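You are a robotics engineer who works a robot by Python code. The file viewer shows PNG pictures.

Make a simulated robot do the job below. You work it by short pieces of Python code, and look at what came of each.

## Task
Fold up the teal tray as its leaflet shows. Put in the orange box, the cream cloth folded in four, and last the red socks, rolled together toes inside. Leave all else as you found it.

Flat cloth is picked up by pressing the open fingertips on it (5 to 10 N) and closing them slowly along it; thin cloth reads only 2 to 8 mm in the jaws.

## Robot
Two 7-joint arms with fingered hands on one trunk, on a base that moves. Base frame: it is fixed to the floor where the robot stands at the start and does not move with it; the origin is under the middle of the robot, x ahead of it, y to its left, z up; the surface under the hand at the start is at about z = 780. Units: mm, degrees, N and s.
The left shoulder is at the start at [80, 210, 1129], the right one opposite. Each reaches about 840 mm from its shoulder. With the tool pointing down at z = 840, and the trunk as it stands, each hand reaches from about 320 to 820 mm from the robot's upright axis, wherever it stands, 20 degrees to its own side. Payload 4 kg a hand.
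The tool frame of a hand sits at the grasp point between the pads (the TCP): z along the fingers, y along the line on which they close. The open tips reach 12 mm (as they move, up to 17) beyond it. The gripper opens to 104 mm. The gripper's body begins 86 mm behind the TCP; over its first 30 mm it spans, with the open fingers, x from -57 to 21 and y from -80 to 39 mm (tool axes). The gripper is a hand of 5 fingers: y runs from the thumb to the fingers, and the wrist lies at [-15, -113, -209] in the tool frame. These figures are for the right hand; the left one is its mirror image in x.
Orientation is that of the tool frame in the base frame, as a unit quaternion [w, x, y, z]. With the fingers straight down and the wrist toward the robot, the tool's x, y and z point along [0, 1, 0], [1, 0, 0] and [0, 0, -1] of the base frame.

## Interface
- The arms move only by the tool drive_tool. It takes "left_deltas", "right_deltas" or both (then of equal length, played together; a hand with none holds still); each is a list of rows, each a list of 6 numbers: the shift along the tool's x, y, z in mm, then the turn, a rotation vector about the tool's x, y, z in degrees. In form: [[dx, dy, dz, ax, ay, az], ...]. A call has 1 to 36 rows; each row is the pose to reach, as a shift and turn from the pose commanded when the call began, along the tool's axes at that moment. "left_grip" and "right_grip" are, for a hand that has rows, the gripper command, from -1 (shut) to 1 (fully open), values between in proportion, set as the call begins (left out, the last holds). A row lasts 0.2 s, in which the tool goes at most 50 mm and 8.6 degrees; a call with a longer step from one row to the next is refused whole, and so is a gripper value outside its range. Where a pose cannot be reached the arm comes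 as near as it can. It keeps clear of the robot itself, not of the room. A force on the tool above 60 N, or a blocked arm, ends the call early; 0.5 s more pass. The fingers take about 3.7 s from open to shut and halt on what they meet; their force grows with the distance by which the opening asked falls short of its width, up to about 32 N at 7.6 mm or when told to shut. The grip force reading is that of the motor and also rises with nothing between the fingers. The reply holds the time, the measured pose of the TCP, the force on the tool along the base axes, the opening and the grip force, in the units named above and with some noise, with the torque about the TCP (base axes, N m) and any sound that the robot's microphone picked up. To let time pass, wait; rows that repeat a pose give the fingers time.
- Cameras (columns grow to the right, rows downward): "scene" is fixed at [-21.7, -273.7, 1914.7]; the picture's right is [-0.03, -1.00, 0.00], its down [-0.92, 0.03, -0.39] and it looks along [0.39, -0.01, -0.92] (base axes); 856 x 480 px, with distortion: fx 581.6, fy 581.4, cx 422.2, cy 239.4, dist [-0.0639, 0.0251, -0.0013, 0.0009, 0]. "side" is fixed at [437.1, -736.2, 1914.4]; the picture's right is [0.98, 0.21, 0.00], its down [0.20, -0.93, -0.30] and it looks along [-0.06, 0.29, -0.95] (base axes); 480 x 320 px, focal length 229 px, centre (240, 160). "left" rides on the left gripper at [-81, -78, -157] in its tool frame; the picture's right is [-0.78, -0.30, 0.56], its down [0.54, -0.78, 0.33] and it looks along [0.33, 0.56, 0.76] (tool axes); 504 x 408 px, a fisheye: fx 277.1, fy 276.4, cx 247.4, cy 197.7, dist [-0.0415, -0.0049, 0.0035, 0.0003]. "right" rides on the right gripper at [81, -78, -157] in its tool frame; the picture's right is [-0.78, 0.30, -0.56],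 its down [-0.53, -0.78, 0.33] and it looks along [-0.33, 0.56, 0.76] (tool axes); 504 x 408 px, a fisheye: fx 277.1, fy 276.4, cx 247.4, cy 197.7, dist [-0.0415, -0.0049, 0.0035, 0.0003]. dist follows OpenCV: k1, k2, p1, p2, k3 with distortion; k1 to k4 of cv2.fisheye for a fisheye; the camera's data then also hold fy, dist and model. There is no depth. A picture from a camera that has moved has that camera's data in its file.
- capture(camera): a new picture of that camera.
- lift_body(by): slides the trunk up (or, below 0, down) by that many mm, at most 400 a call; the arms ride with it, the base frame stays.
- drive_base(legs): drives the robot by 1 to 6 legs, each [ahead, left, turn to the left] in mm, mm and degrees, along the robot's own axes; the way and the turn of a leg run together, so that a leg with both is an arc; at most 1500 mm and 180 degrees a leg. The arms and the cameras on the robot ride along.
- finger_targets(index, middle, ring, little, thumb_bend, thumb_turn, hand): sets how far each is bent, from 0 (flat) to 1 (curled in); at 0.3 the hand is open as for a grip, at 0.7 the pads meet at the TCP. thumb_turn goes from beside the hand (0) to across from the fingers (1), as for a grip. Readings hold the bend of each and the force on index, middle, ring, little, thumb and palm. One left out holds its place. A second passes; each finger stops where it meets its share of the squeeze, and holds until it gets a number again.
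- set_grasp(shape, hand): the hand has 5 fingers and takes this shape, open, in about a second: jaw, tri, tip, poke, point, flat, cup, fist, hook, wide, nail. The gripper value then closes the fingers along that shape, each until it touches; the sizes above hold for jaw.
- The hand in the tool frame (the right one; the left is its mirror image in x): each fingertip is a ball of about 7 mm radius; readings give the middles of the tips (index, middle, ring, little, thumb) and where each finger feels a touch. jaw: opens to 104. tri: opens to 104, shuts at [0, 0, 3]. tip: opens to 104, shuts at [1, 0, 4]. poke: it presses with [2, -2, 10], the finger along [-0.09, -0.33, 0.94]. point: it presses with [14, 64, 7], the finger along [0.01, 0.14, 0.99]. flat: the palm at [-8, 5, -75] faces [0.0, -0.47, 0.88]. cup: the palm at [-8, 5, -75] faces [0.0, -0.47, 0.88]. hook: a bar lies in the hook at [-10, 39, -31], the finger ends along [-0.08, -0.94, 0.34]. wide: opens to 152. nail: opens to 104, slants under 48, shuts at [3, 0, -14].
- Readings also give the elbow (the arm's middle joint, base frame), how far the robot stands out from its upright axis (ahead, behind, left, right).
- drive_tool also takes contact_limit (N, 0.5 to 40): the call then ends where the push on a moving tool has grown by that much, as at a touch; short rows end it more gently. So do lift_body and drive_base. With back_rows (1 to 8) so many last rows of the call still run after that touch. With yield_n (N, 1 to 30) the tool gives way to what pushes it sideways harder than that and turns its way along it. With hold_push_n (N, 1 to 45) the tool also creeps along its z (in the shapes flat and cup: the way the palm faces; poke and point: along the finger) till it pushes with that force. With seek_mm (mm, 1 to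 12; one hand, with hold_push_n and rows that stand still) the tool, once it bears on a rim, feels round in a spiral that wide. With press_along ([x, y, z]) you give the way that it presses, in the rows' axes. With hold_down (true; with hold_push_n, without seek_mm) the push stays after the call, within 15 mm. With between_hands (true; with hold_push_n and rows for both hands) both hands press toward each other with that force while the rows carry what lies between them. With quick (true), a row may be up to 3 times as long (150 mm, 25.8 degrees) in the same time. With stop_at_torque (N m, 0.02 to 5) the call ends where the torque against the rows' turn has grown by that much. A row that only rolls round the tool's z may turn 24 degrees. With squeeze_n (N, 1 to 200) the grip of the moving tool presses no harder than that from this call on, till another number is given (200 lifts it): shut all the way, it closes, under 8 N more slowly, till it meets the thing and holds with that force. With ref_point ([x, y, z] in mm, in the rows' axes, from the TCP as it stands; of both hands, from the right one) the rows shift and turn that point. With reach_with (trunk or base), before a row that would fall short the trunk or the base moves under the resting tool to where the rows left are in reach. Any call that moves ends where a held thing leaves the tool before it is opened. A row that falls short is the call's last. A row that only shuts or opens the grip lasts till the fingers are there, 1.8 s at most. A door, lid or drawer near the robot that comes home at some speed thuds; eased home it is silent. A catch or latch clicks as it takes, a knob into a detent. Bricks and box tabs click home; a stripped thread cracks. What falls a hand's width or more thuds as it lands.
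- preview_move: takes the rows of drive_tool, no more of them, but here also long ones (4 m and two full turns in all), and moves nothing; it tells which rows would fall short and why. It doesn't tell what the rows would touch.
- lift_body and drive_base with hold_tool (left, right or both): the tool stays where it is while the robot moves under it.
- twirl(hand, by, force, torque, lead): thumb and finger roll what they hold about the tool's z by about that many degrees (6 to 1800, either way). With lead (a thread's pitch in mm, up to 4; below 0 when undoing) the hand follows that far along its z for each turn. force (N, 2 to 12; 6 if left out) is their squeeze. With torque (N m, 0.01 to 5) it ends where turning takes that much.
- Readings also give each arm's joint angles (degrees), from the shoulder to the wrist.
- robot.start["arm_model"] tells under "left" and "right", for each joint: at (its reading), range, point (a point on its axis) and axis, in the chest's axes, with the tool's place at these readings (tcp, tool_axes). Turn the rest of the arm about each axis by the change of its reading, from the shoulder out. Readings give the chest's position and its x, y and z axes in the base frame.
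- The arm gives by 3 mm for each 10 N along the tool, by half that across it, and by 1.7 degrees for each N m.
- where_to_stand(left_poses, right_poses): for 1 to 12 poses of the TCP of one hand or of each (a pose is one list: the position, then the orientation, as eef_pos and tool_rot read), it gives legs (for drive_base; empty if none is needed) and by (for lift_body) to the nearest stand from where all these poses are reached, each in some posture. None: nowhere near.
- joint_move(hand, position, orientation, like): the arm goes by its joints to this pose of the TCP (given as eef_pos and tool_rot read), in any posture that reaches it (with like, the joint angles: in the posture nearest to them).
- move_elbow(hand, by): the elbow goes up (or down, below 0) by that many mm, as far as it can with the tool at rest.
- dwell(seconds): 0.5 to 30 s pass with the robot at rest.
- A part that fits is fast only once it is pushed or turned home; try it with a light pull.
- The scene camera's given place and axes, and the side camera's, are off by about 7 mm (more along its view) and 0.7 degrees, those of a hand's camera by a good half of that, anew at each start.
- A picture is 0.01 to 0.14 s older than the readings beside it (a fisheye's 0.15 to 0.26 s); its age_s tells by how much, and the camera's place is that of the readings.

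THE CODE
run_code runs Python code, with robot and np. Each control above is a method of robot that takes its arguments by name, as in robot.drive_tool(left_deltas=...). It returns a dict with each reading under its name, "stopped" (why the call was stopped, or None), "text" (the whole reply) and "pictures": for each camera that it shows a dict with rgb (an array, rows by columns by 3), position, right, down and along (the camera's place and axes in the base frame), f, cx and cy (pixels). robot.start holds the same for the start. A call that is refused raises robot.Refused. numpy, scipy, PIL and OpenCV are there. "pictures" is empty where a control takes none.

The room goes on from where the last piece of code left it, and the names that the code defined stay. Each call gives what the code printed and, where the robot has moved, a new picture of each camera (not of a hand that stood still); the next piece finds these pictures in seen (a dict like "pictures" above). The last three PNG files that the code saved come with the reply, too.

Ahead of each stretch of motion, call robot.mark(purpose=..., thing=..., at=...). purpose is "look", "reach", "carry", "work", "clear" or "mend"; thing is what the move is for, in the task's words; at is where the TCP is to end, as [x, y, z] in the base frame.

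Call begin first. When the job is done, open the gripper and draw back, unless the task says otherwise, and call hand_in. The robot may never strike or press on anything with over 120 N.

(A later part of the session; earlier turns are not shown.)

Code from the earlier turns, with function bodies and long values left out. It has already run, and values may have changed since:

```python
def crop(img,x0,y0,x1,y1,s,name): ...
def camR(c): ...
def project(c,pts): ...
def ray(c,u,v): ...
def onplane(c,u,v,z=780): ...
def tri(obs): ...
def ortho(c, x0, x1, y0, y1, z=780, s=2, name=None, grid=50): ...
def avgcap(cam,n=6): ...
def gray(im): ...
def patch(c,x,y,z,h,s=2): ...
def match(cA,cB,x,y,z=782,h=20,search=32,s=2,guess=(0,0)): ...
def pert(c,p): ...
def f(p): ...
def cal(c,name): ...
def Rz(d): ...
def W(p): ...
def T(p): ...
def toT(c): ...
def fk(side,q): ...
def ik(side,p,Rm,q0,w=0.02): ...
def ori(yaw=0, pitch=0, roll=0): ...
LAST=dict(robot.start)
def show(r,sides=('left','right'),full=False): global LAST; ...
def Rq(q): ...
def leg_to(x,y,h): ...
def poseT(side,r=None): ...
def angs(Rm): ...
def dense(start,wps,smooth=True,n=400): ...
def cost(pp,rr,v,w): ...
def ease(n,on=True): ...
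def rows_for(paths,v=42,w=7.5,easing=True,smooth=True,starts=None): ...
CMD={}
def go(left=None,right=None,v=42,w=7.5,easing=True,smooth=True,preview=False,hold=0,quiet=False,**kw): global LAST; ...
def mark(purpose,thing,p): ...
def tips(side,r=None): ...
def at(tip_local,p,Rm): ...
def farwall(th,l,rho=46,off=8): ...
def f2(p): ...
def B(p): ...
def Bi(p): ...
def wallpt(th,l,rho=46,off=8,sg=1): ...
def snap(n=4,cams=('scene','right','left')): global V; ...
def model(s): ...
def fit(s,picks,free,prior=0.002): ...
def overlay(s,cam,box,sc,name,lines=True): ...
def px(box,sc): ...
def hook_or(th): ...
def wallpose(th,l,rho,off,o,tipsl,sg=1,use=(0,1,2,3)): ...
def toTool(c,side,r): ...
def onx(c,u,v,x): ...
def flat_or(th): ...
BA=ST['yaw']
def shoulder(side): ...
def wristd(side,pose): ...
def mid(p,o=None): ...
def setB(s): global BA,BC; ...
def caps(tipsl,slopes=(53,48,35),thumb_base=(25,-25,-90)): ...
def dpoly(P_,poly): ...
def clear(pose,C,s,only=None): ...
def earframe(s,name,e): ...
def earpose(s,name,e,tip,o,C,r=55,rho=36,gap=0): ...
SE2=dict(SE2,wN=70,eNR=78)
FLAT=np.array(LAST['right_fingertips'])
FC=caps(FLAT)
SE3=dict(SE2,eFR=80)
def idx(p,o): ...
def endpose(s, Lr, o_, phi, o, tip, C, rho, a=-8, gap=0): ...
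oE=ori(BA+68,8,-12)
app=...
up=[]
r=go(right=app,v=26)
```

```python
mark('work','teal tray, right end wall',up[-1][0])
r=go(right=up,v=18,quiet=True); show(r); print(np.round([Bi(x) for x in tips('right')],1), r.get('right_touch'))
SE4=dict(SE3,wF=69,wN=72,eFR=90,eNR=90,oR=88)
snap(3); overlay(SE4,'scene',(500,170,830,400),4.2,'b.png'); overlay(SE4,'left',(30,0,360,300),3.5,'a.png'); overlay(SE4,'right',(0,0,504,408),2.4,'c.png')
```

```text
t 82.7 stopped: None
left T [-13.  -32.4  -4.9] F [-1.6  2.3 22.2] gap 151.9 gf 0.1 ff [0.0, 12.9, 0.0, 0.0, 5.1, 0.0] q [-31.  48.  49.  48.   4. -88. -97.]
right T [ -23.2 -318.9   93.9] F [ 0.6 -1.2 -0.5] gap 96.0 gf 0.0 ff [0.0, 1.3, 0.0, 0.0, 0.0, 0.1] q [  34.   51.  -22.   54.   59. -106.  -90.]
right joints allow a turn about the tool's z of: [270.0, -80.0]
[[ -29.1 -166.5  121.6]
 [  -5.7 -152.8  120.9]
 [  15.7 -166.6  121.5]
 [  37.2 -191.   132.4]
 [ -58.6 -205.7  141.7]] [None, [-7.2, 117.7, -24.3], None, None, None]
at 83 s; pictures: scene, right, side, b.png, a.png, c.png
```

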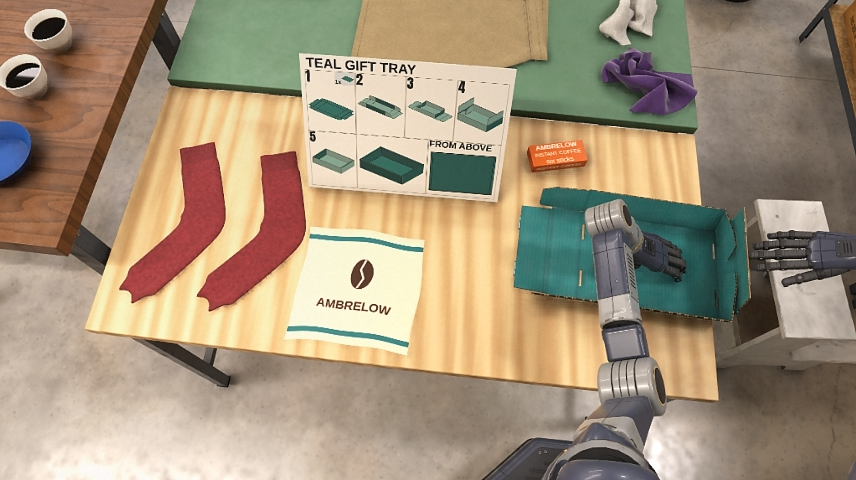

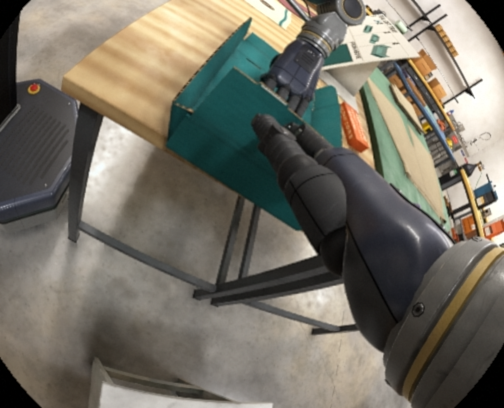

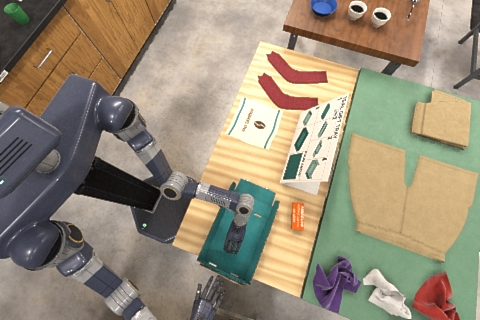

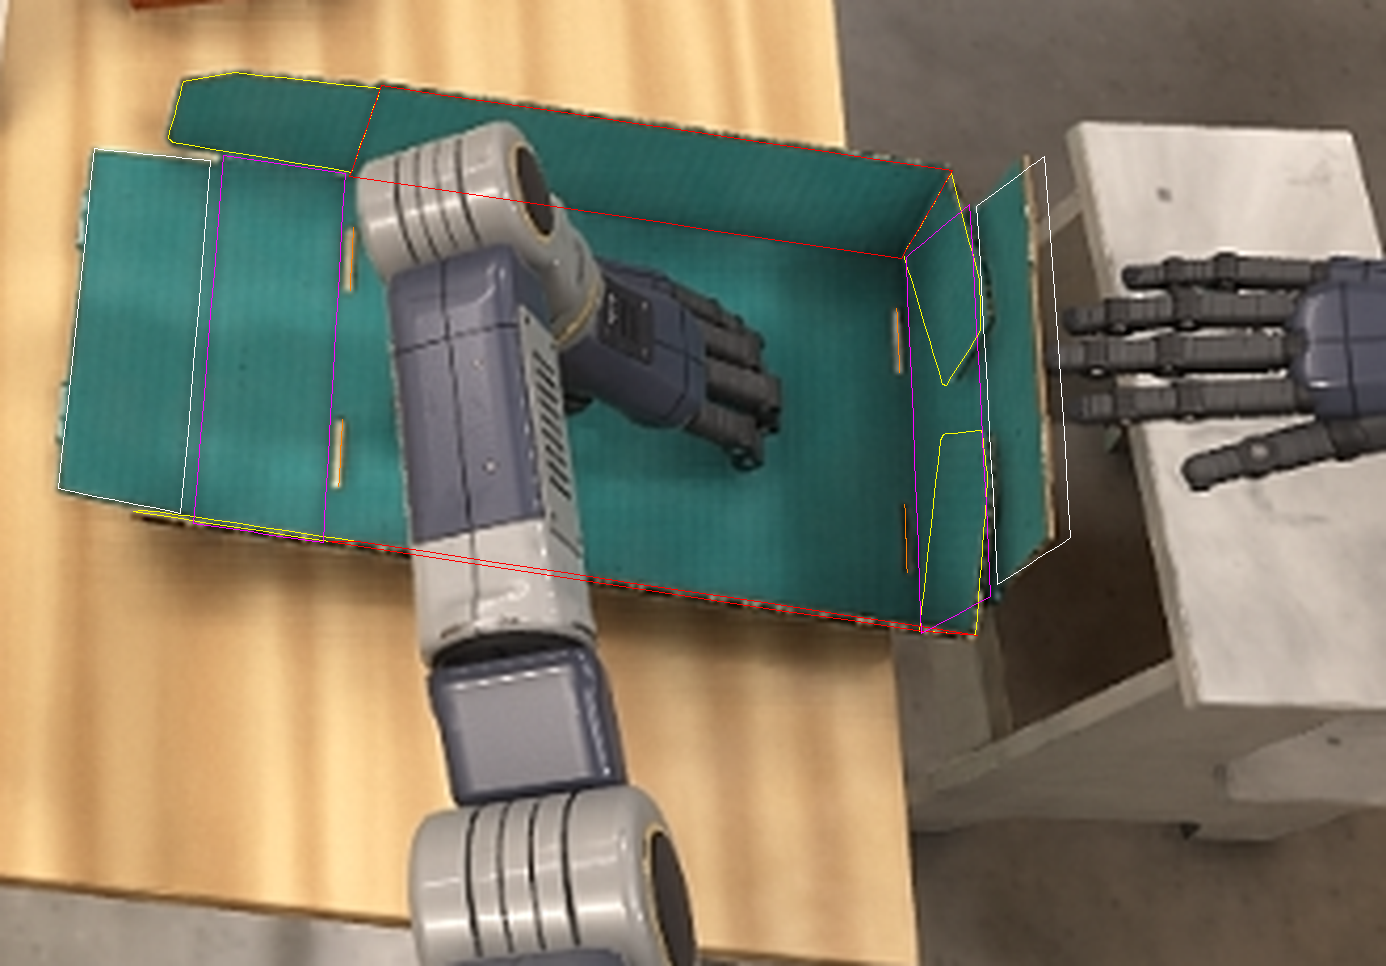

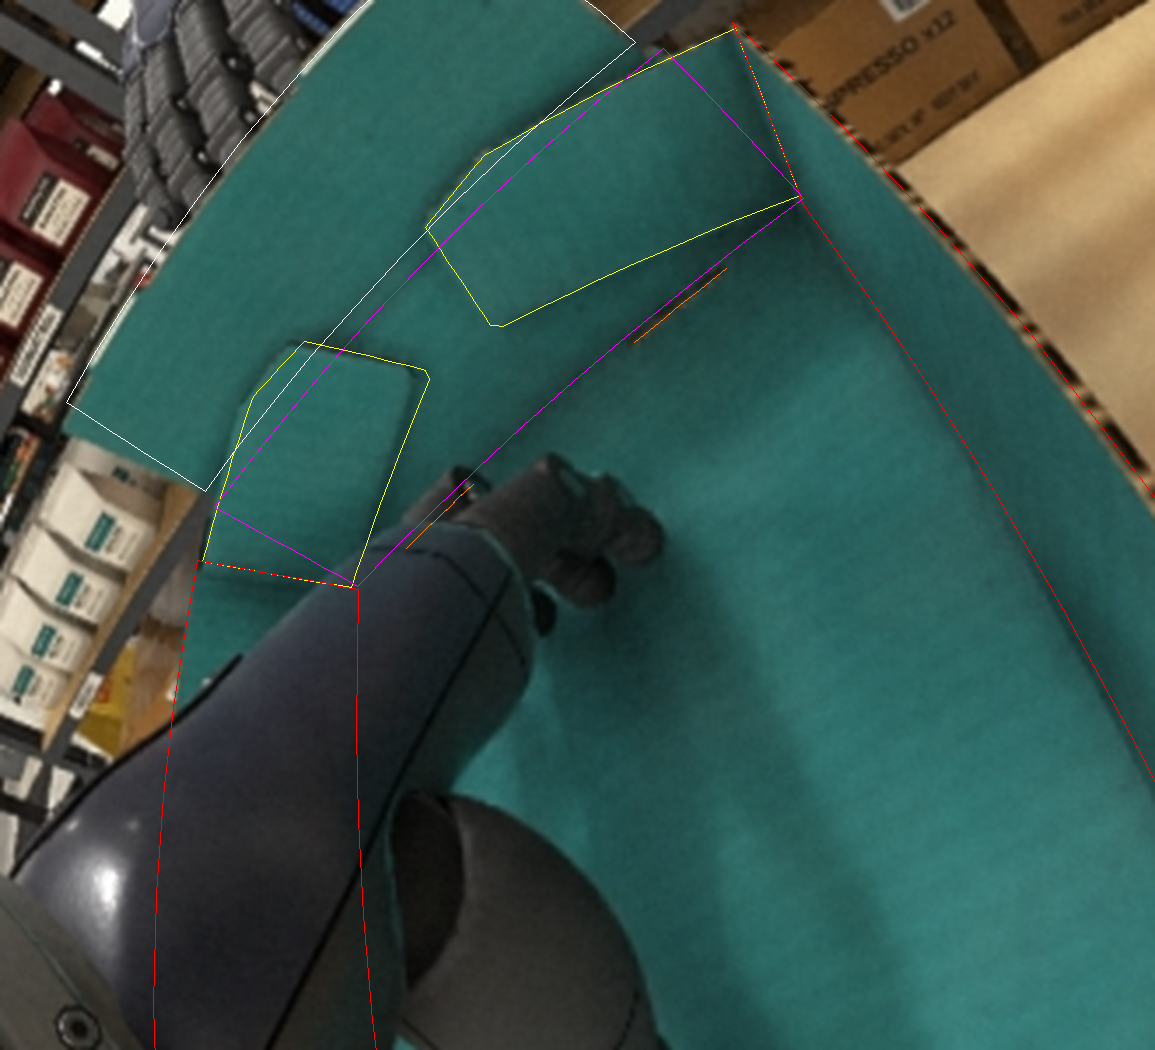

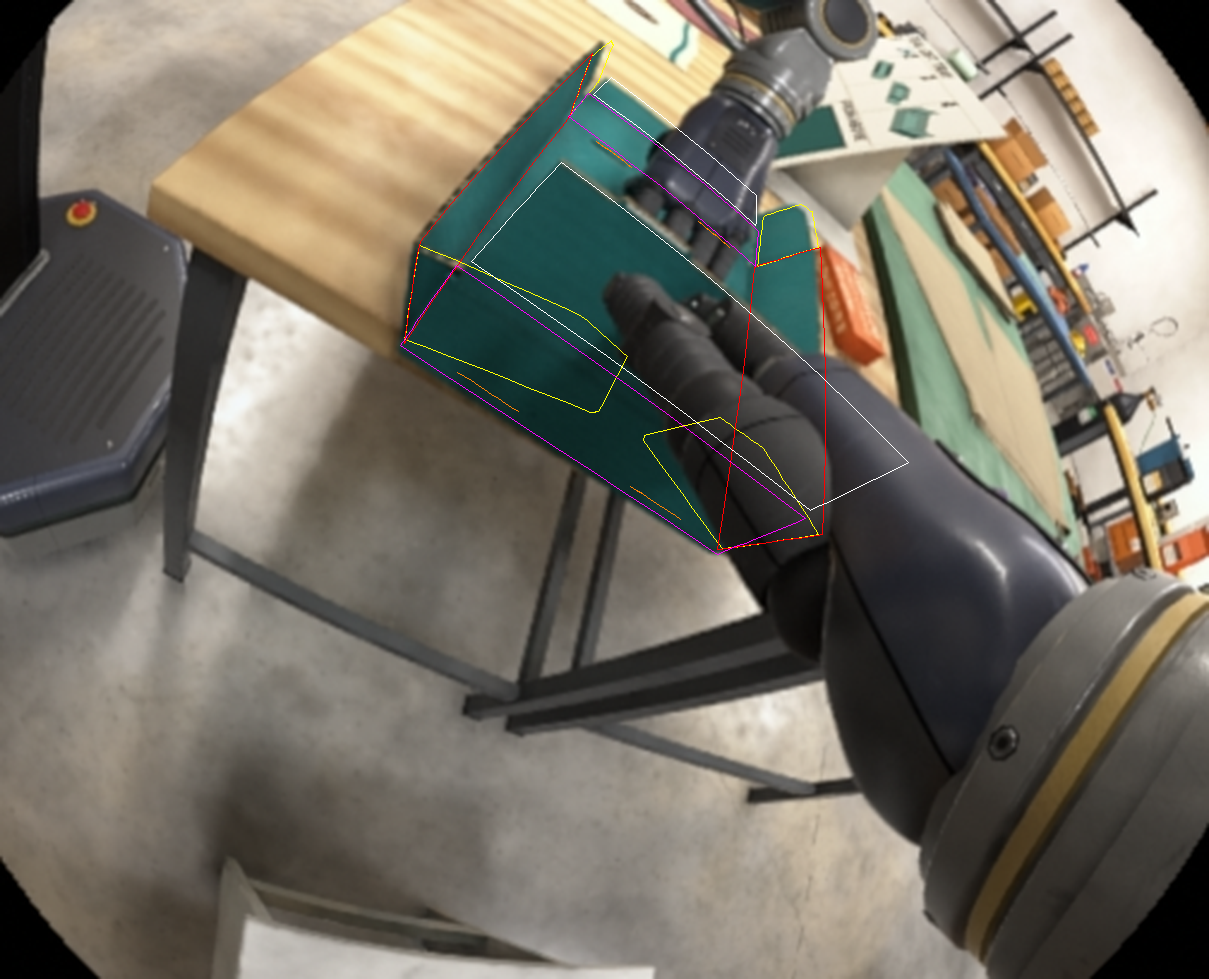

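```python
ov=[]
for phi,pt,rho in((15,4,43),(30,4,42),(45,4,42),(62,4,43)):
    ps,ss=endpose(SE4,'R',89,phi,ori(BA+88,pt,0),FLAT[1],FC,rho,-6); ov.append(ps)
    print(phi,np.round(Bi(ps[0]+ps[1]@FLAT[1])),round(wristd('right',ps)))
mark('work','teal tray, right inner wall',ov[-1][0])
r=go(right=ov,v=12,quiet=True); show(r); print(np.round([Bi(x) for x in tips('right')],1), r.get('right_touch'))
snap(3); overlay(ss,'scene',(600,170,830,360),6,'b.png'); overlay(ss,'left',(30,0,360,300),3.5,'a.png'); overlay(ss,'right',(100,0,400,300),4,'c.png')
```

```text
15 [  -6. -145.  114.] 516
30 [  -6. -133.  111.] 513
45 [  -6. -122.  105.] 511
62 [  -6. -111.   97.] 510
t 84.4 stopped: None
left T [-13.1 -32.5  -4.9] F [-0.8  1.8 21.5] gap 151.9 gf 0.0 ff [0.0, 12.5, 0.0, 0.0, 4.8, 0.0] q [-31.  48.  49.  48.   4. -88. -97.]
right T [ -19.8 -270.6   74.1] F [-1.2 -1.6  3.7] gap 96.0 gf 0.1 ff [0.1, 3.8, 0.0, 0.0, 0.1, 0.1] q [  30.   46.  -23.   57.   59. -102.  -87.]
right joints allow a turn about the tool's z of: [270.0, -90.0]
[[ -28.  -118.5  103.2]
 [  -5.8 -107.3  100.7]
 [  16.8 -118.6  103.1]
 [  38.2 -143.2  113.7]
 [ -57.6 -157.9  122.5]] [None, [-9.4, 112.5, -19.0], None, None, None]
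at 84 s; pictures: scene, right, side, b.png, a.png, c.png
```

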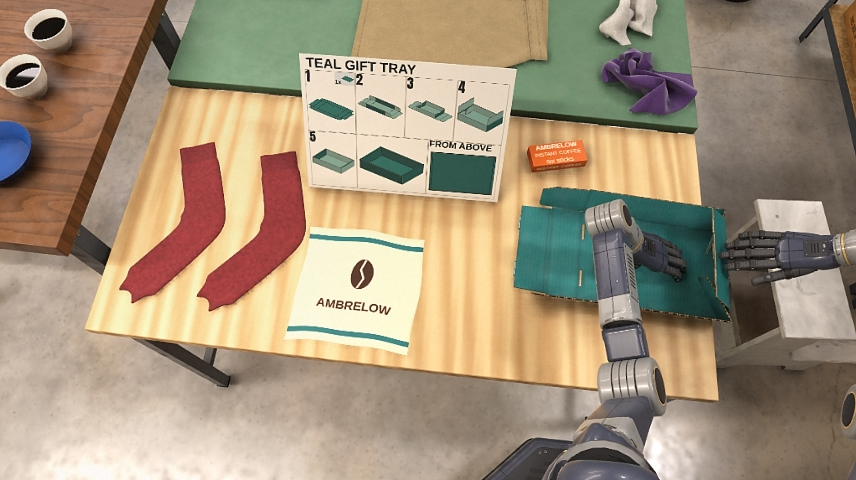

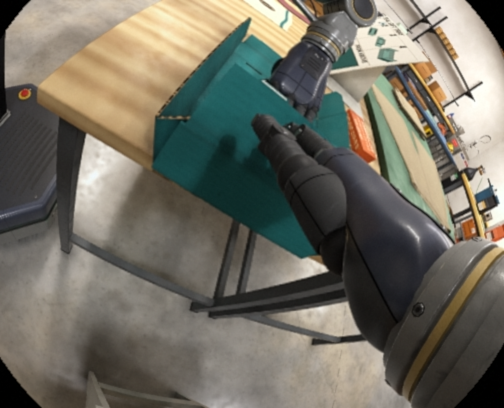

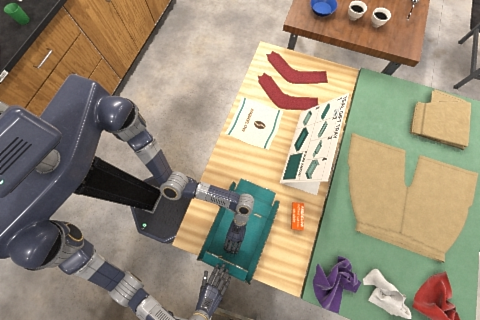

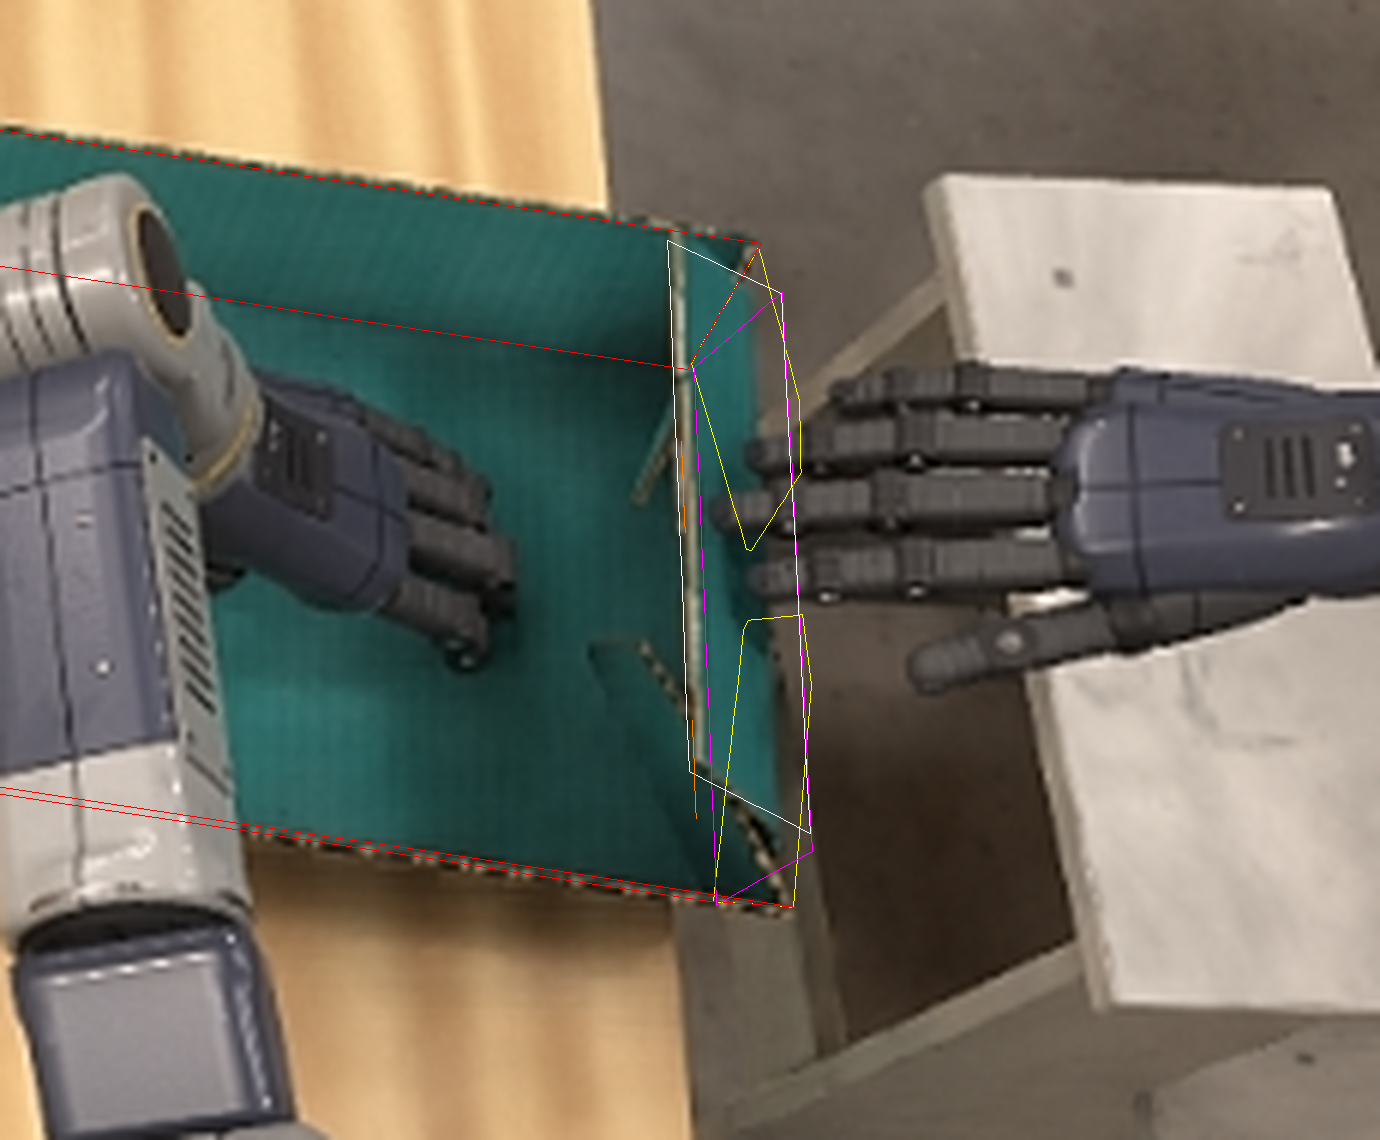

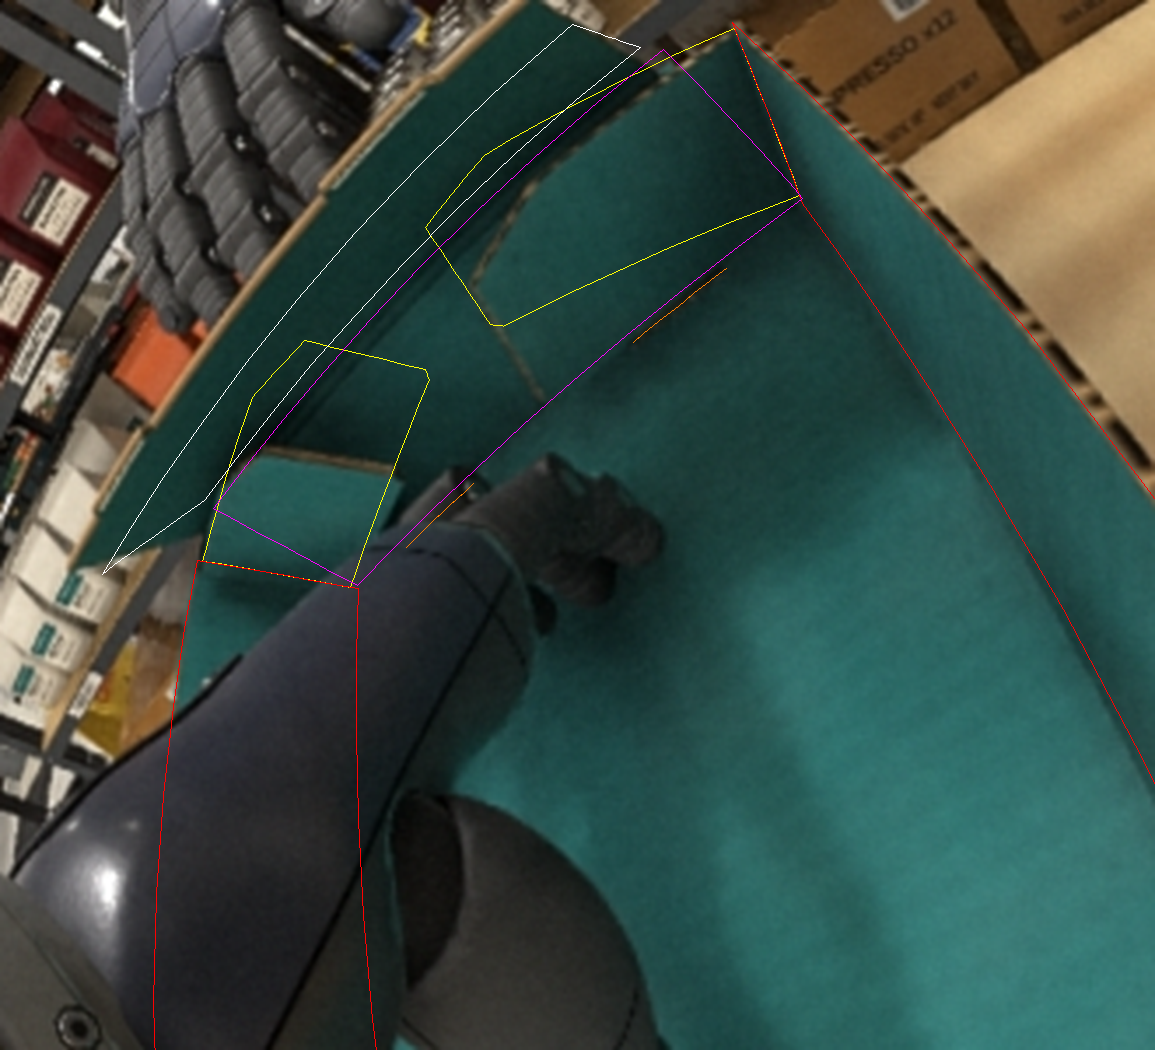

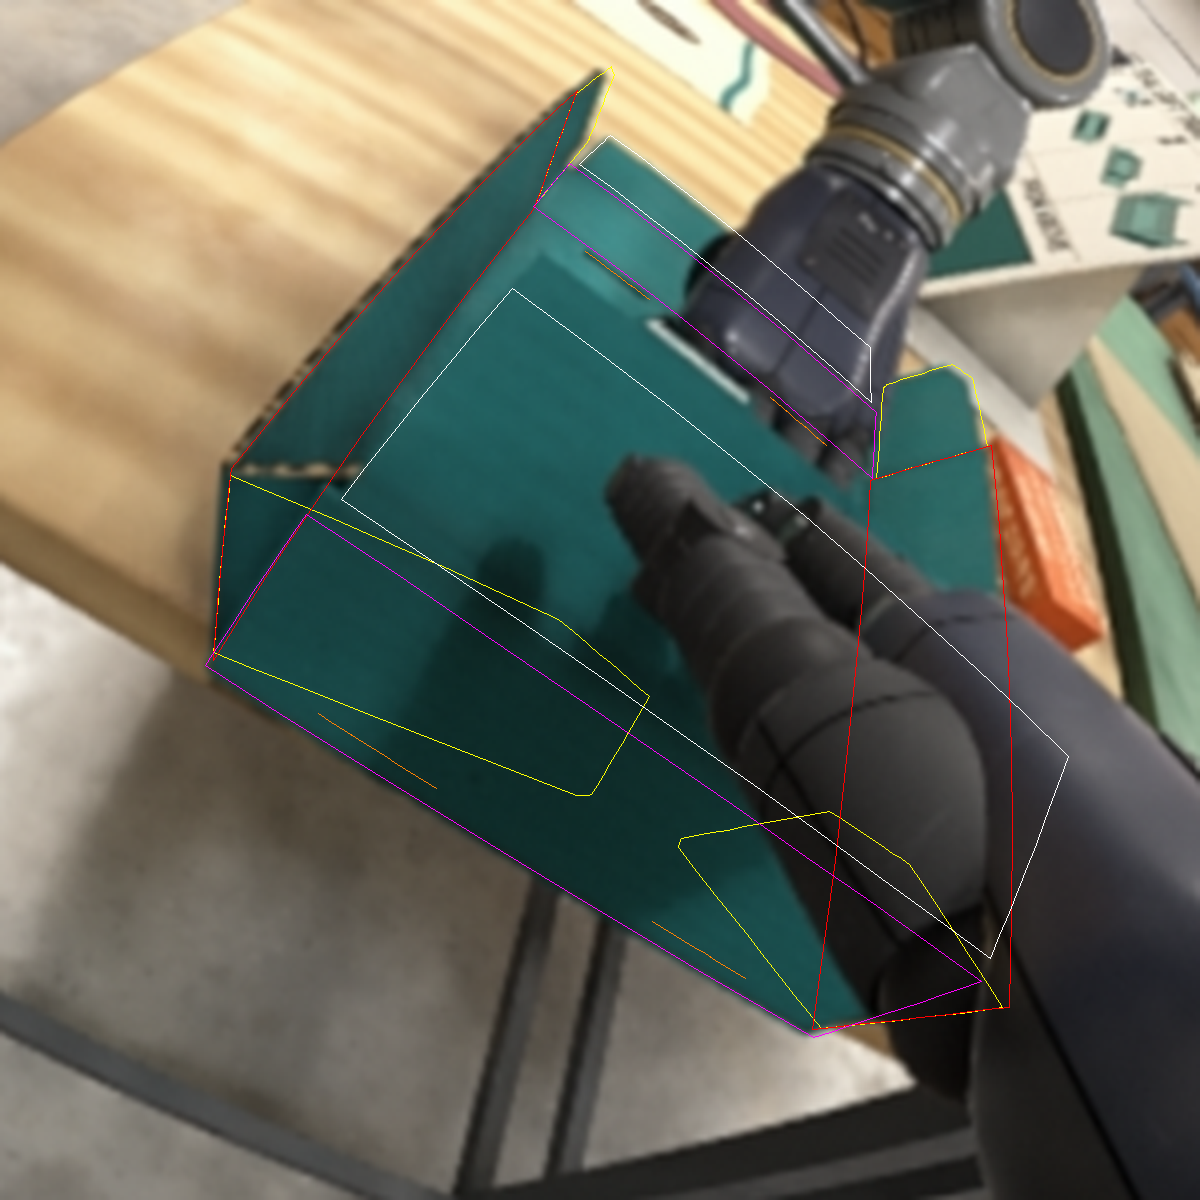

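```python
ov=[]
for o_,phi,pt,rho in((96,70,3,43),(94,90,-2,44),(92,108,-10,44),(90,126,-20,45)):
    ps,ss=endpose(dict(SE4,wF=80,wN=80),'R',o_,phi,ori(BA+88,pt,0),FLAT[1],FC,rho,-6); ov.append(ps)
    print(phi,np.round(Bi(ps[0]+ps[1]@FLAT[1])),round(wristd('right',ps)),{k:v for k,v in clear(ps,FC,ss).items() if v[0]<20})
r=go(right=ov,v=14,w=5,quiet=True); show(r); print(np.round([Bi(x) for x in tips('right')],1), r.get('right_touch'))
snap(3); overlay(ss,'scene',(600,170,830,360),6,'b.png'); overlay(ss,'left',(30,0,360,300),3.5,'a.png'); overlay(ss,'right',(100,0,400,300),4,'c.png')
```

```text
70 [ -6. -97.  86.] 508 {'iR': (-0.0, 1)}
90 [ -6. -94.  72.] 503 {'iR': (-0.0, 1)}
108 [ -6. -96.  60.] 495 {'eFR': (17.8, 3), 'iR': (0.0, 1)}
126 [  -6. -101.   47.] 489 {'eFR': (13.3, 3), 'eNR': (17.4, 4), 'oR': (17.1, 3), 'iR': (-0.0, 1)}
t 86.3 stopped: None
left T [-14.  -32.5  -5. ] F [ 0.4  2.3 21.3] gap 151.9 gf 0.1 ff [0.0, 12.3, 0.1, 0.0, 4.7, 0.0] q [-30.  48.  49.  47.   4. -88. -97.]
right T [ -18.  -262.2   79.3] F [ -3.3 -10.8  26.6] gap 96.0 gf 0.1 ff [0.3, 28.1, 0.5, 0.1, 0.0, 0.1] q [  26.   48.  -30.   65.   46. -102.  -77.]
right joints allow a turn about the tool's z of: [240.0, -80.0]
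[[ -25.6 -104.1   76.2]
 [  -4.3  -87.8   76.7]
 [  18.4 -105.    76.4]
 [  39.5 -124.8   94.6]
 [ -56.4 -135.5  106.7]] [None, [-8.8, 116.6, -26.9], [-33.0, 100.5, -18.0], None, None]
at 86 s; pictures: scene, right, side, b.png, a.png, c.png
```

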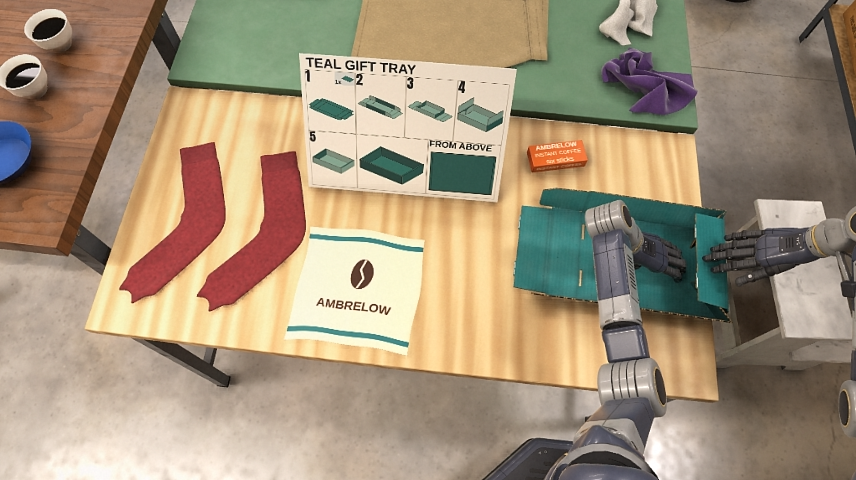

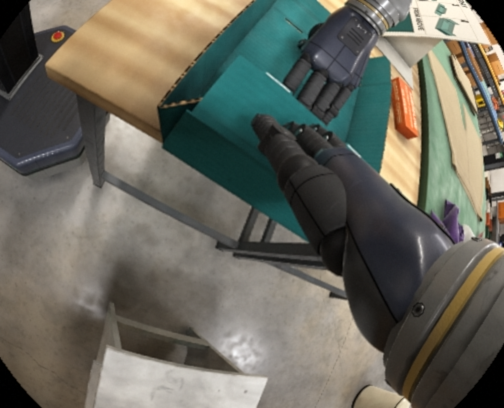

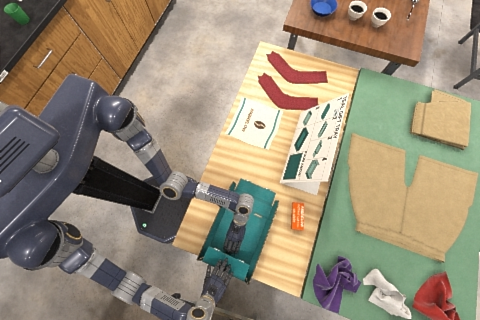

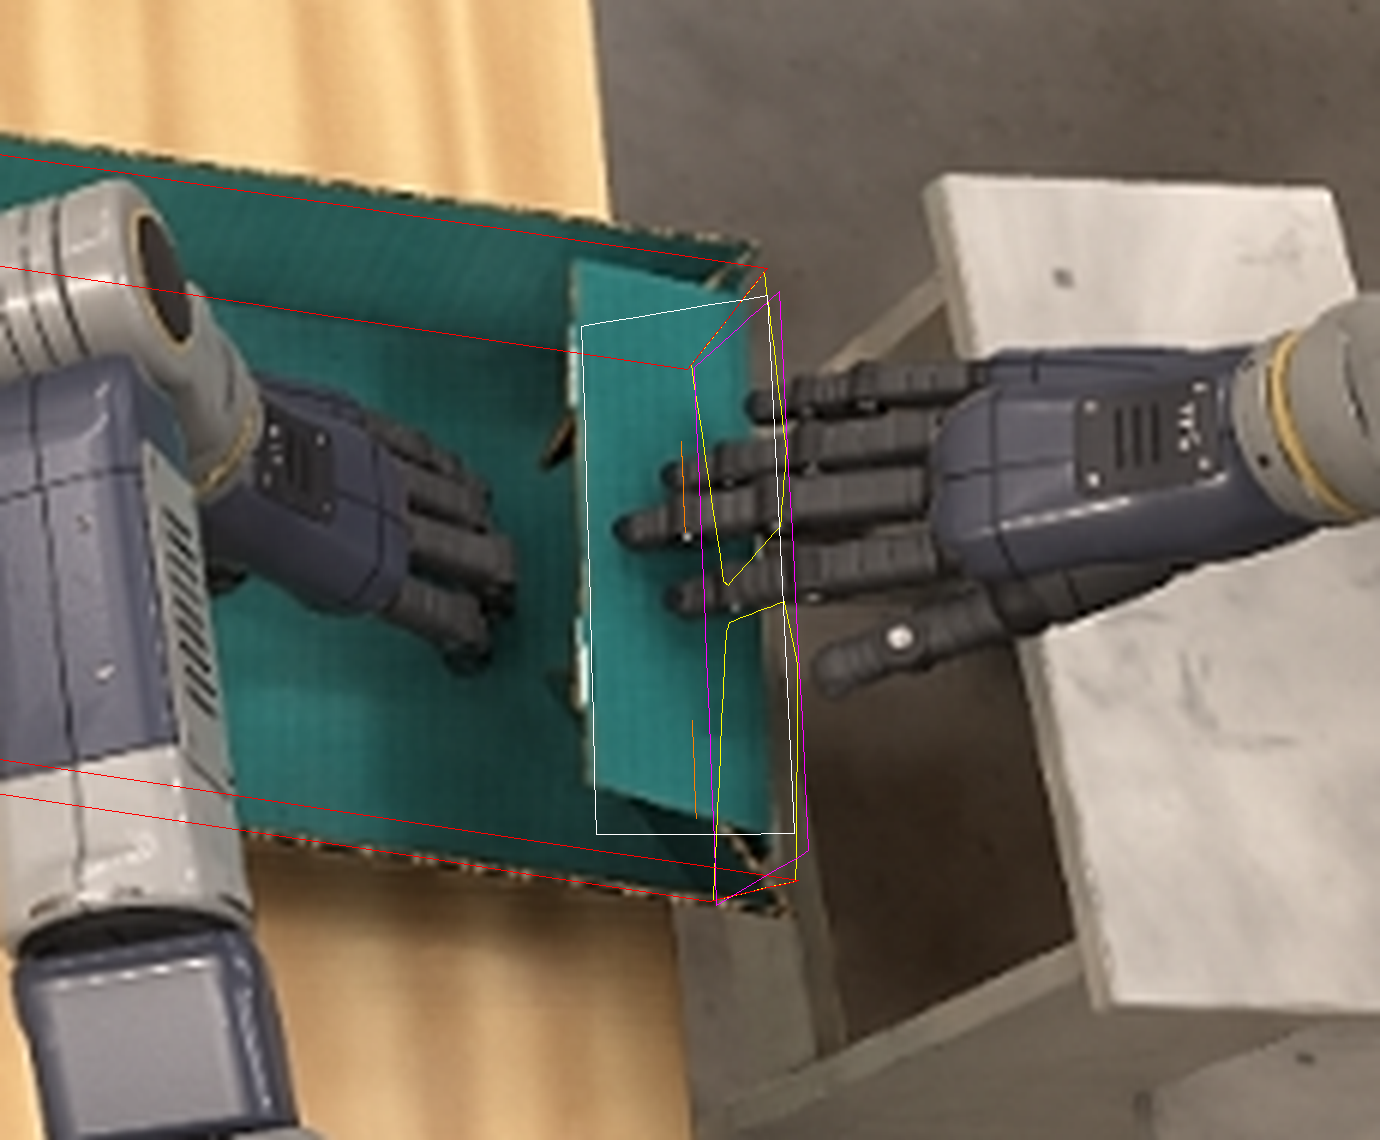

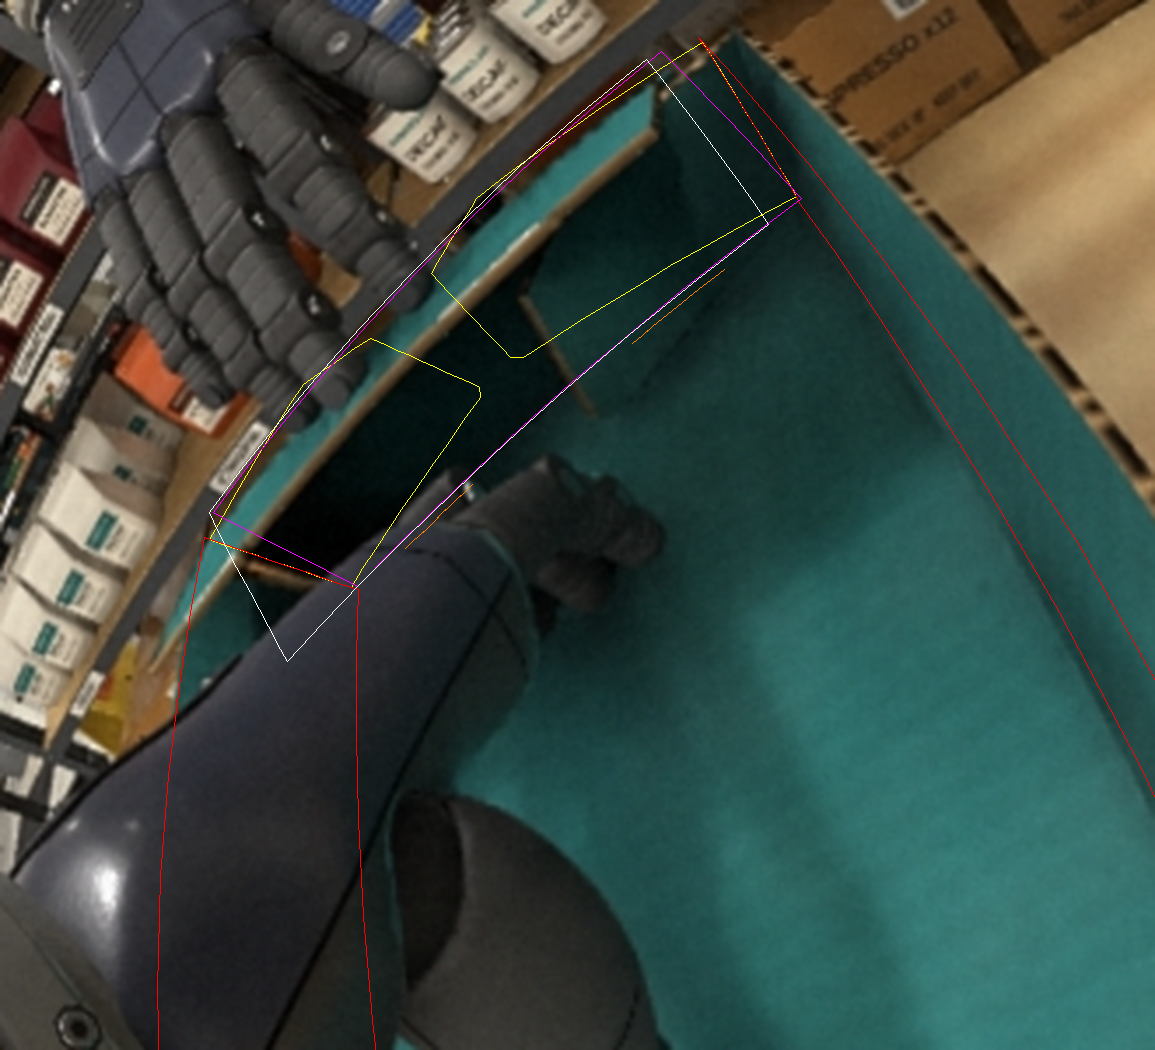

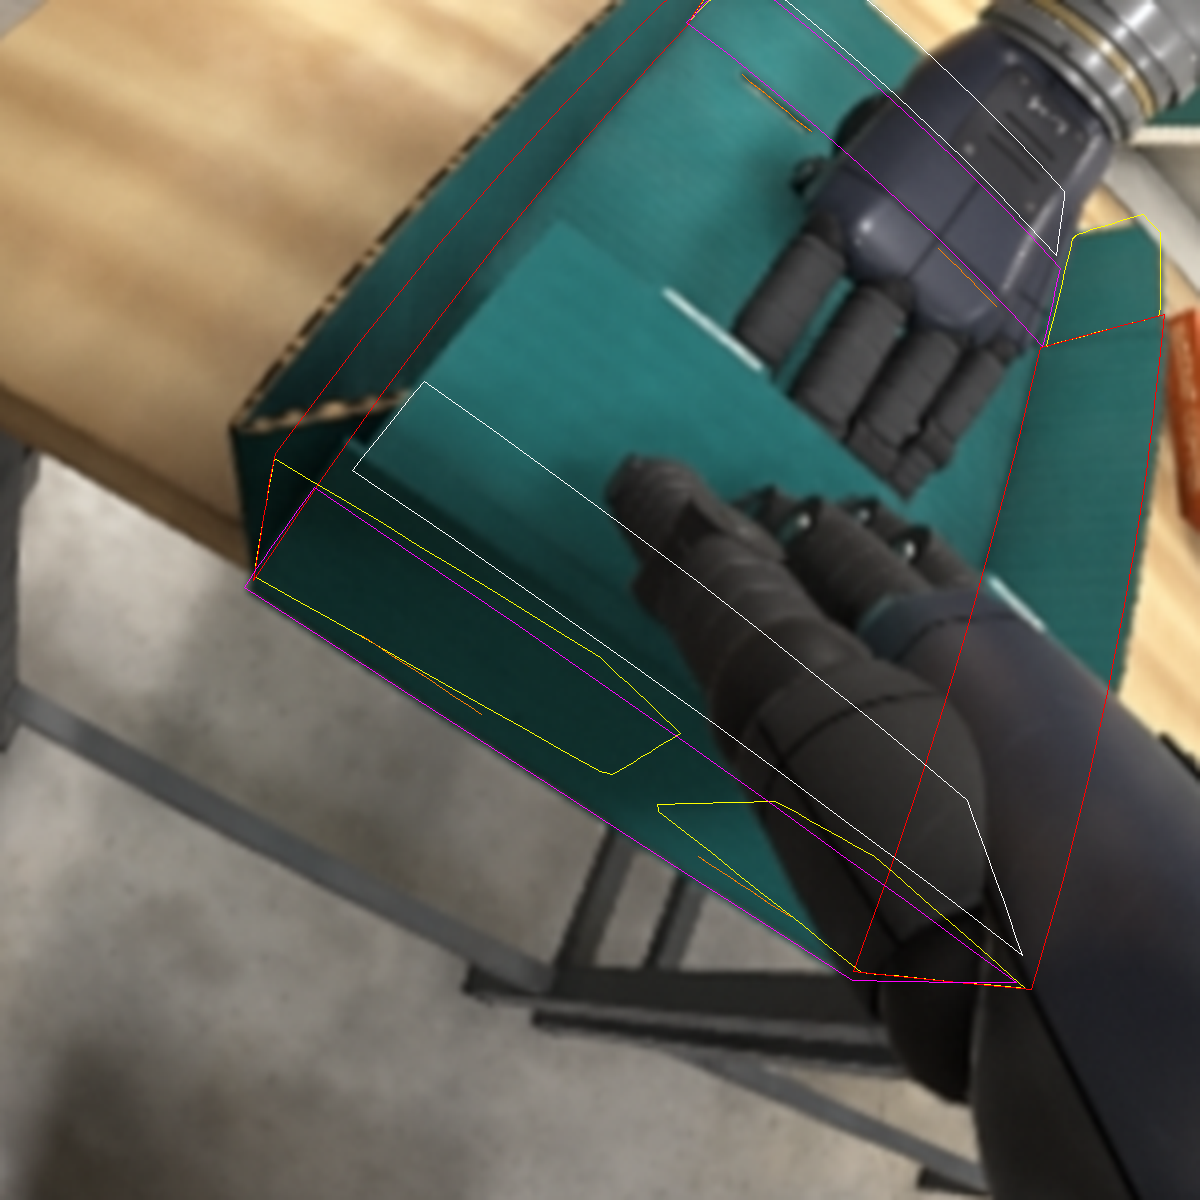

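```python
CMD['right']=ov[-1]
o=ori(BA+88,-20,0)
w=[mid(B((-6,-101,64)),o),mid(B((-6,-105,71)),o),mid(B((-6,-114,72.5)),o),mid(B((-6,-123,72.5)),o)]
mark('mend','teal tray, right end wall: draw it back upright',w[-1][0])
r=go(right=w,v=8,quiet=True); show(r); print(np.round([Bi(x) for x in tips('right')],1), r.get('right_touch'))
snap(3); overlay(ss,'scene',(600,170,830,360),6,'b.png',False); overlay(ss,'left',(30,0,360,300),3.5,'a.png',False); overlay(ss,'right',(100,0,400,300),4,'c.png',False)
```

```text
t 88.2 stopped: None
left T [-12.8 -32.2  -5. ] F [-1.1  2.2 21.5] gap 151.9 gf 0.0 ff [0.0, 13.0, 0.0, 0.0, 5.2, 0.0] q [-30.  48.  49.  48.   4. -88. -97.]
right T [ -19.9 -282.2   95.5] F [-1.2 -0.8  6.9] gap 96.0 gf 0.1 ff [0.0, 5.8, 0.1, 0.1, 0.0, 0.0] q [  27.   50.  -31.   66.   44. -106.  -76.]
right joints allow a turn about the tool's z of: [250.0, -100.0]
[[ -26.7 -124.5   84.9]
 [  -3.7 -127.2   72.3]
 [  17.3 -125.4   84.1]
 [  38.9 -143.8  103.4]
 [ -56.7 -153.5  118.4]] [None, [-9.4, 104.5, -9.0], None, None, None]
at 88 s; pictures: scene, right, side, b.png, a.png, c.png
```

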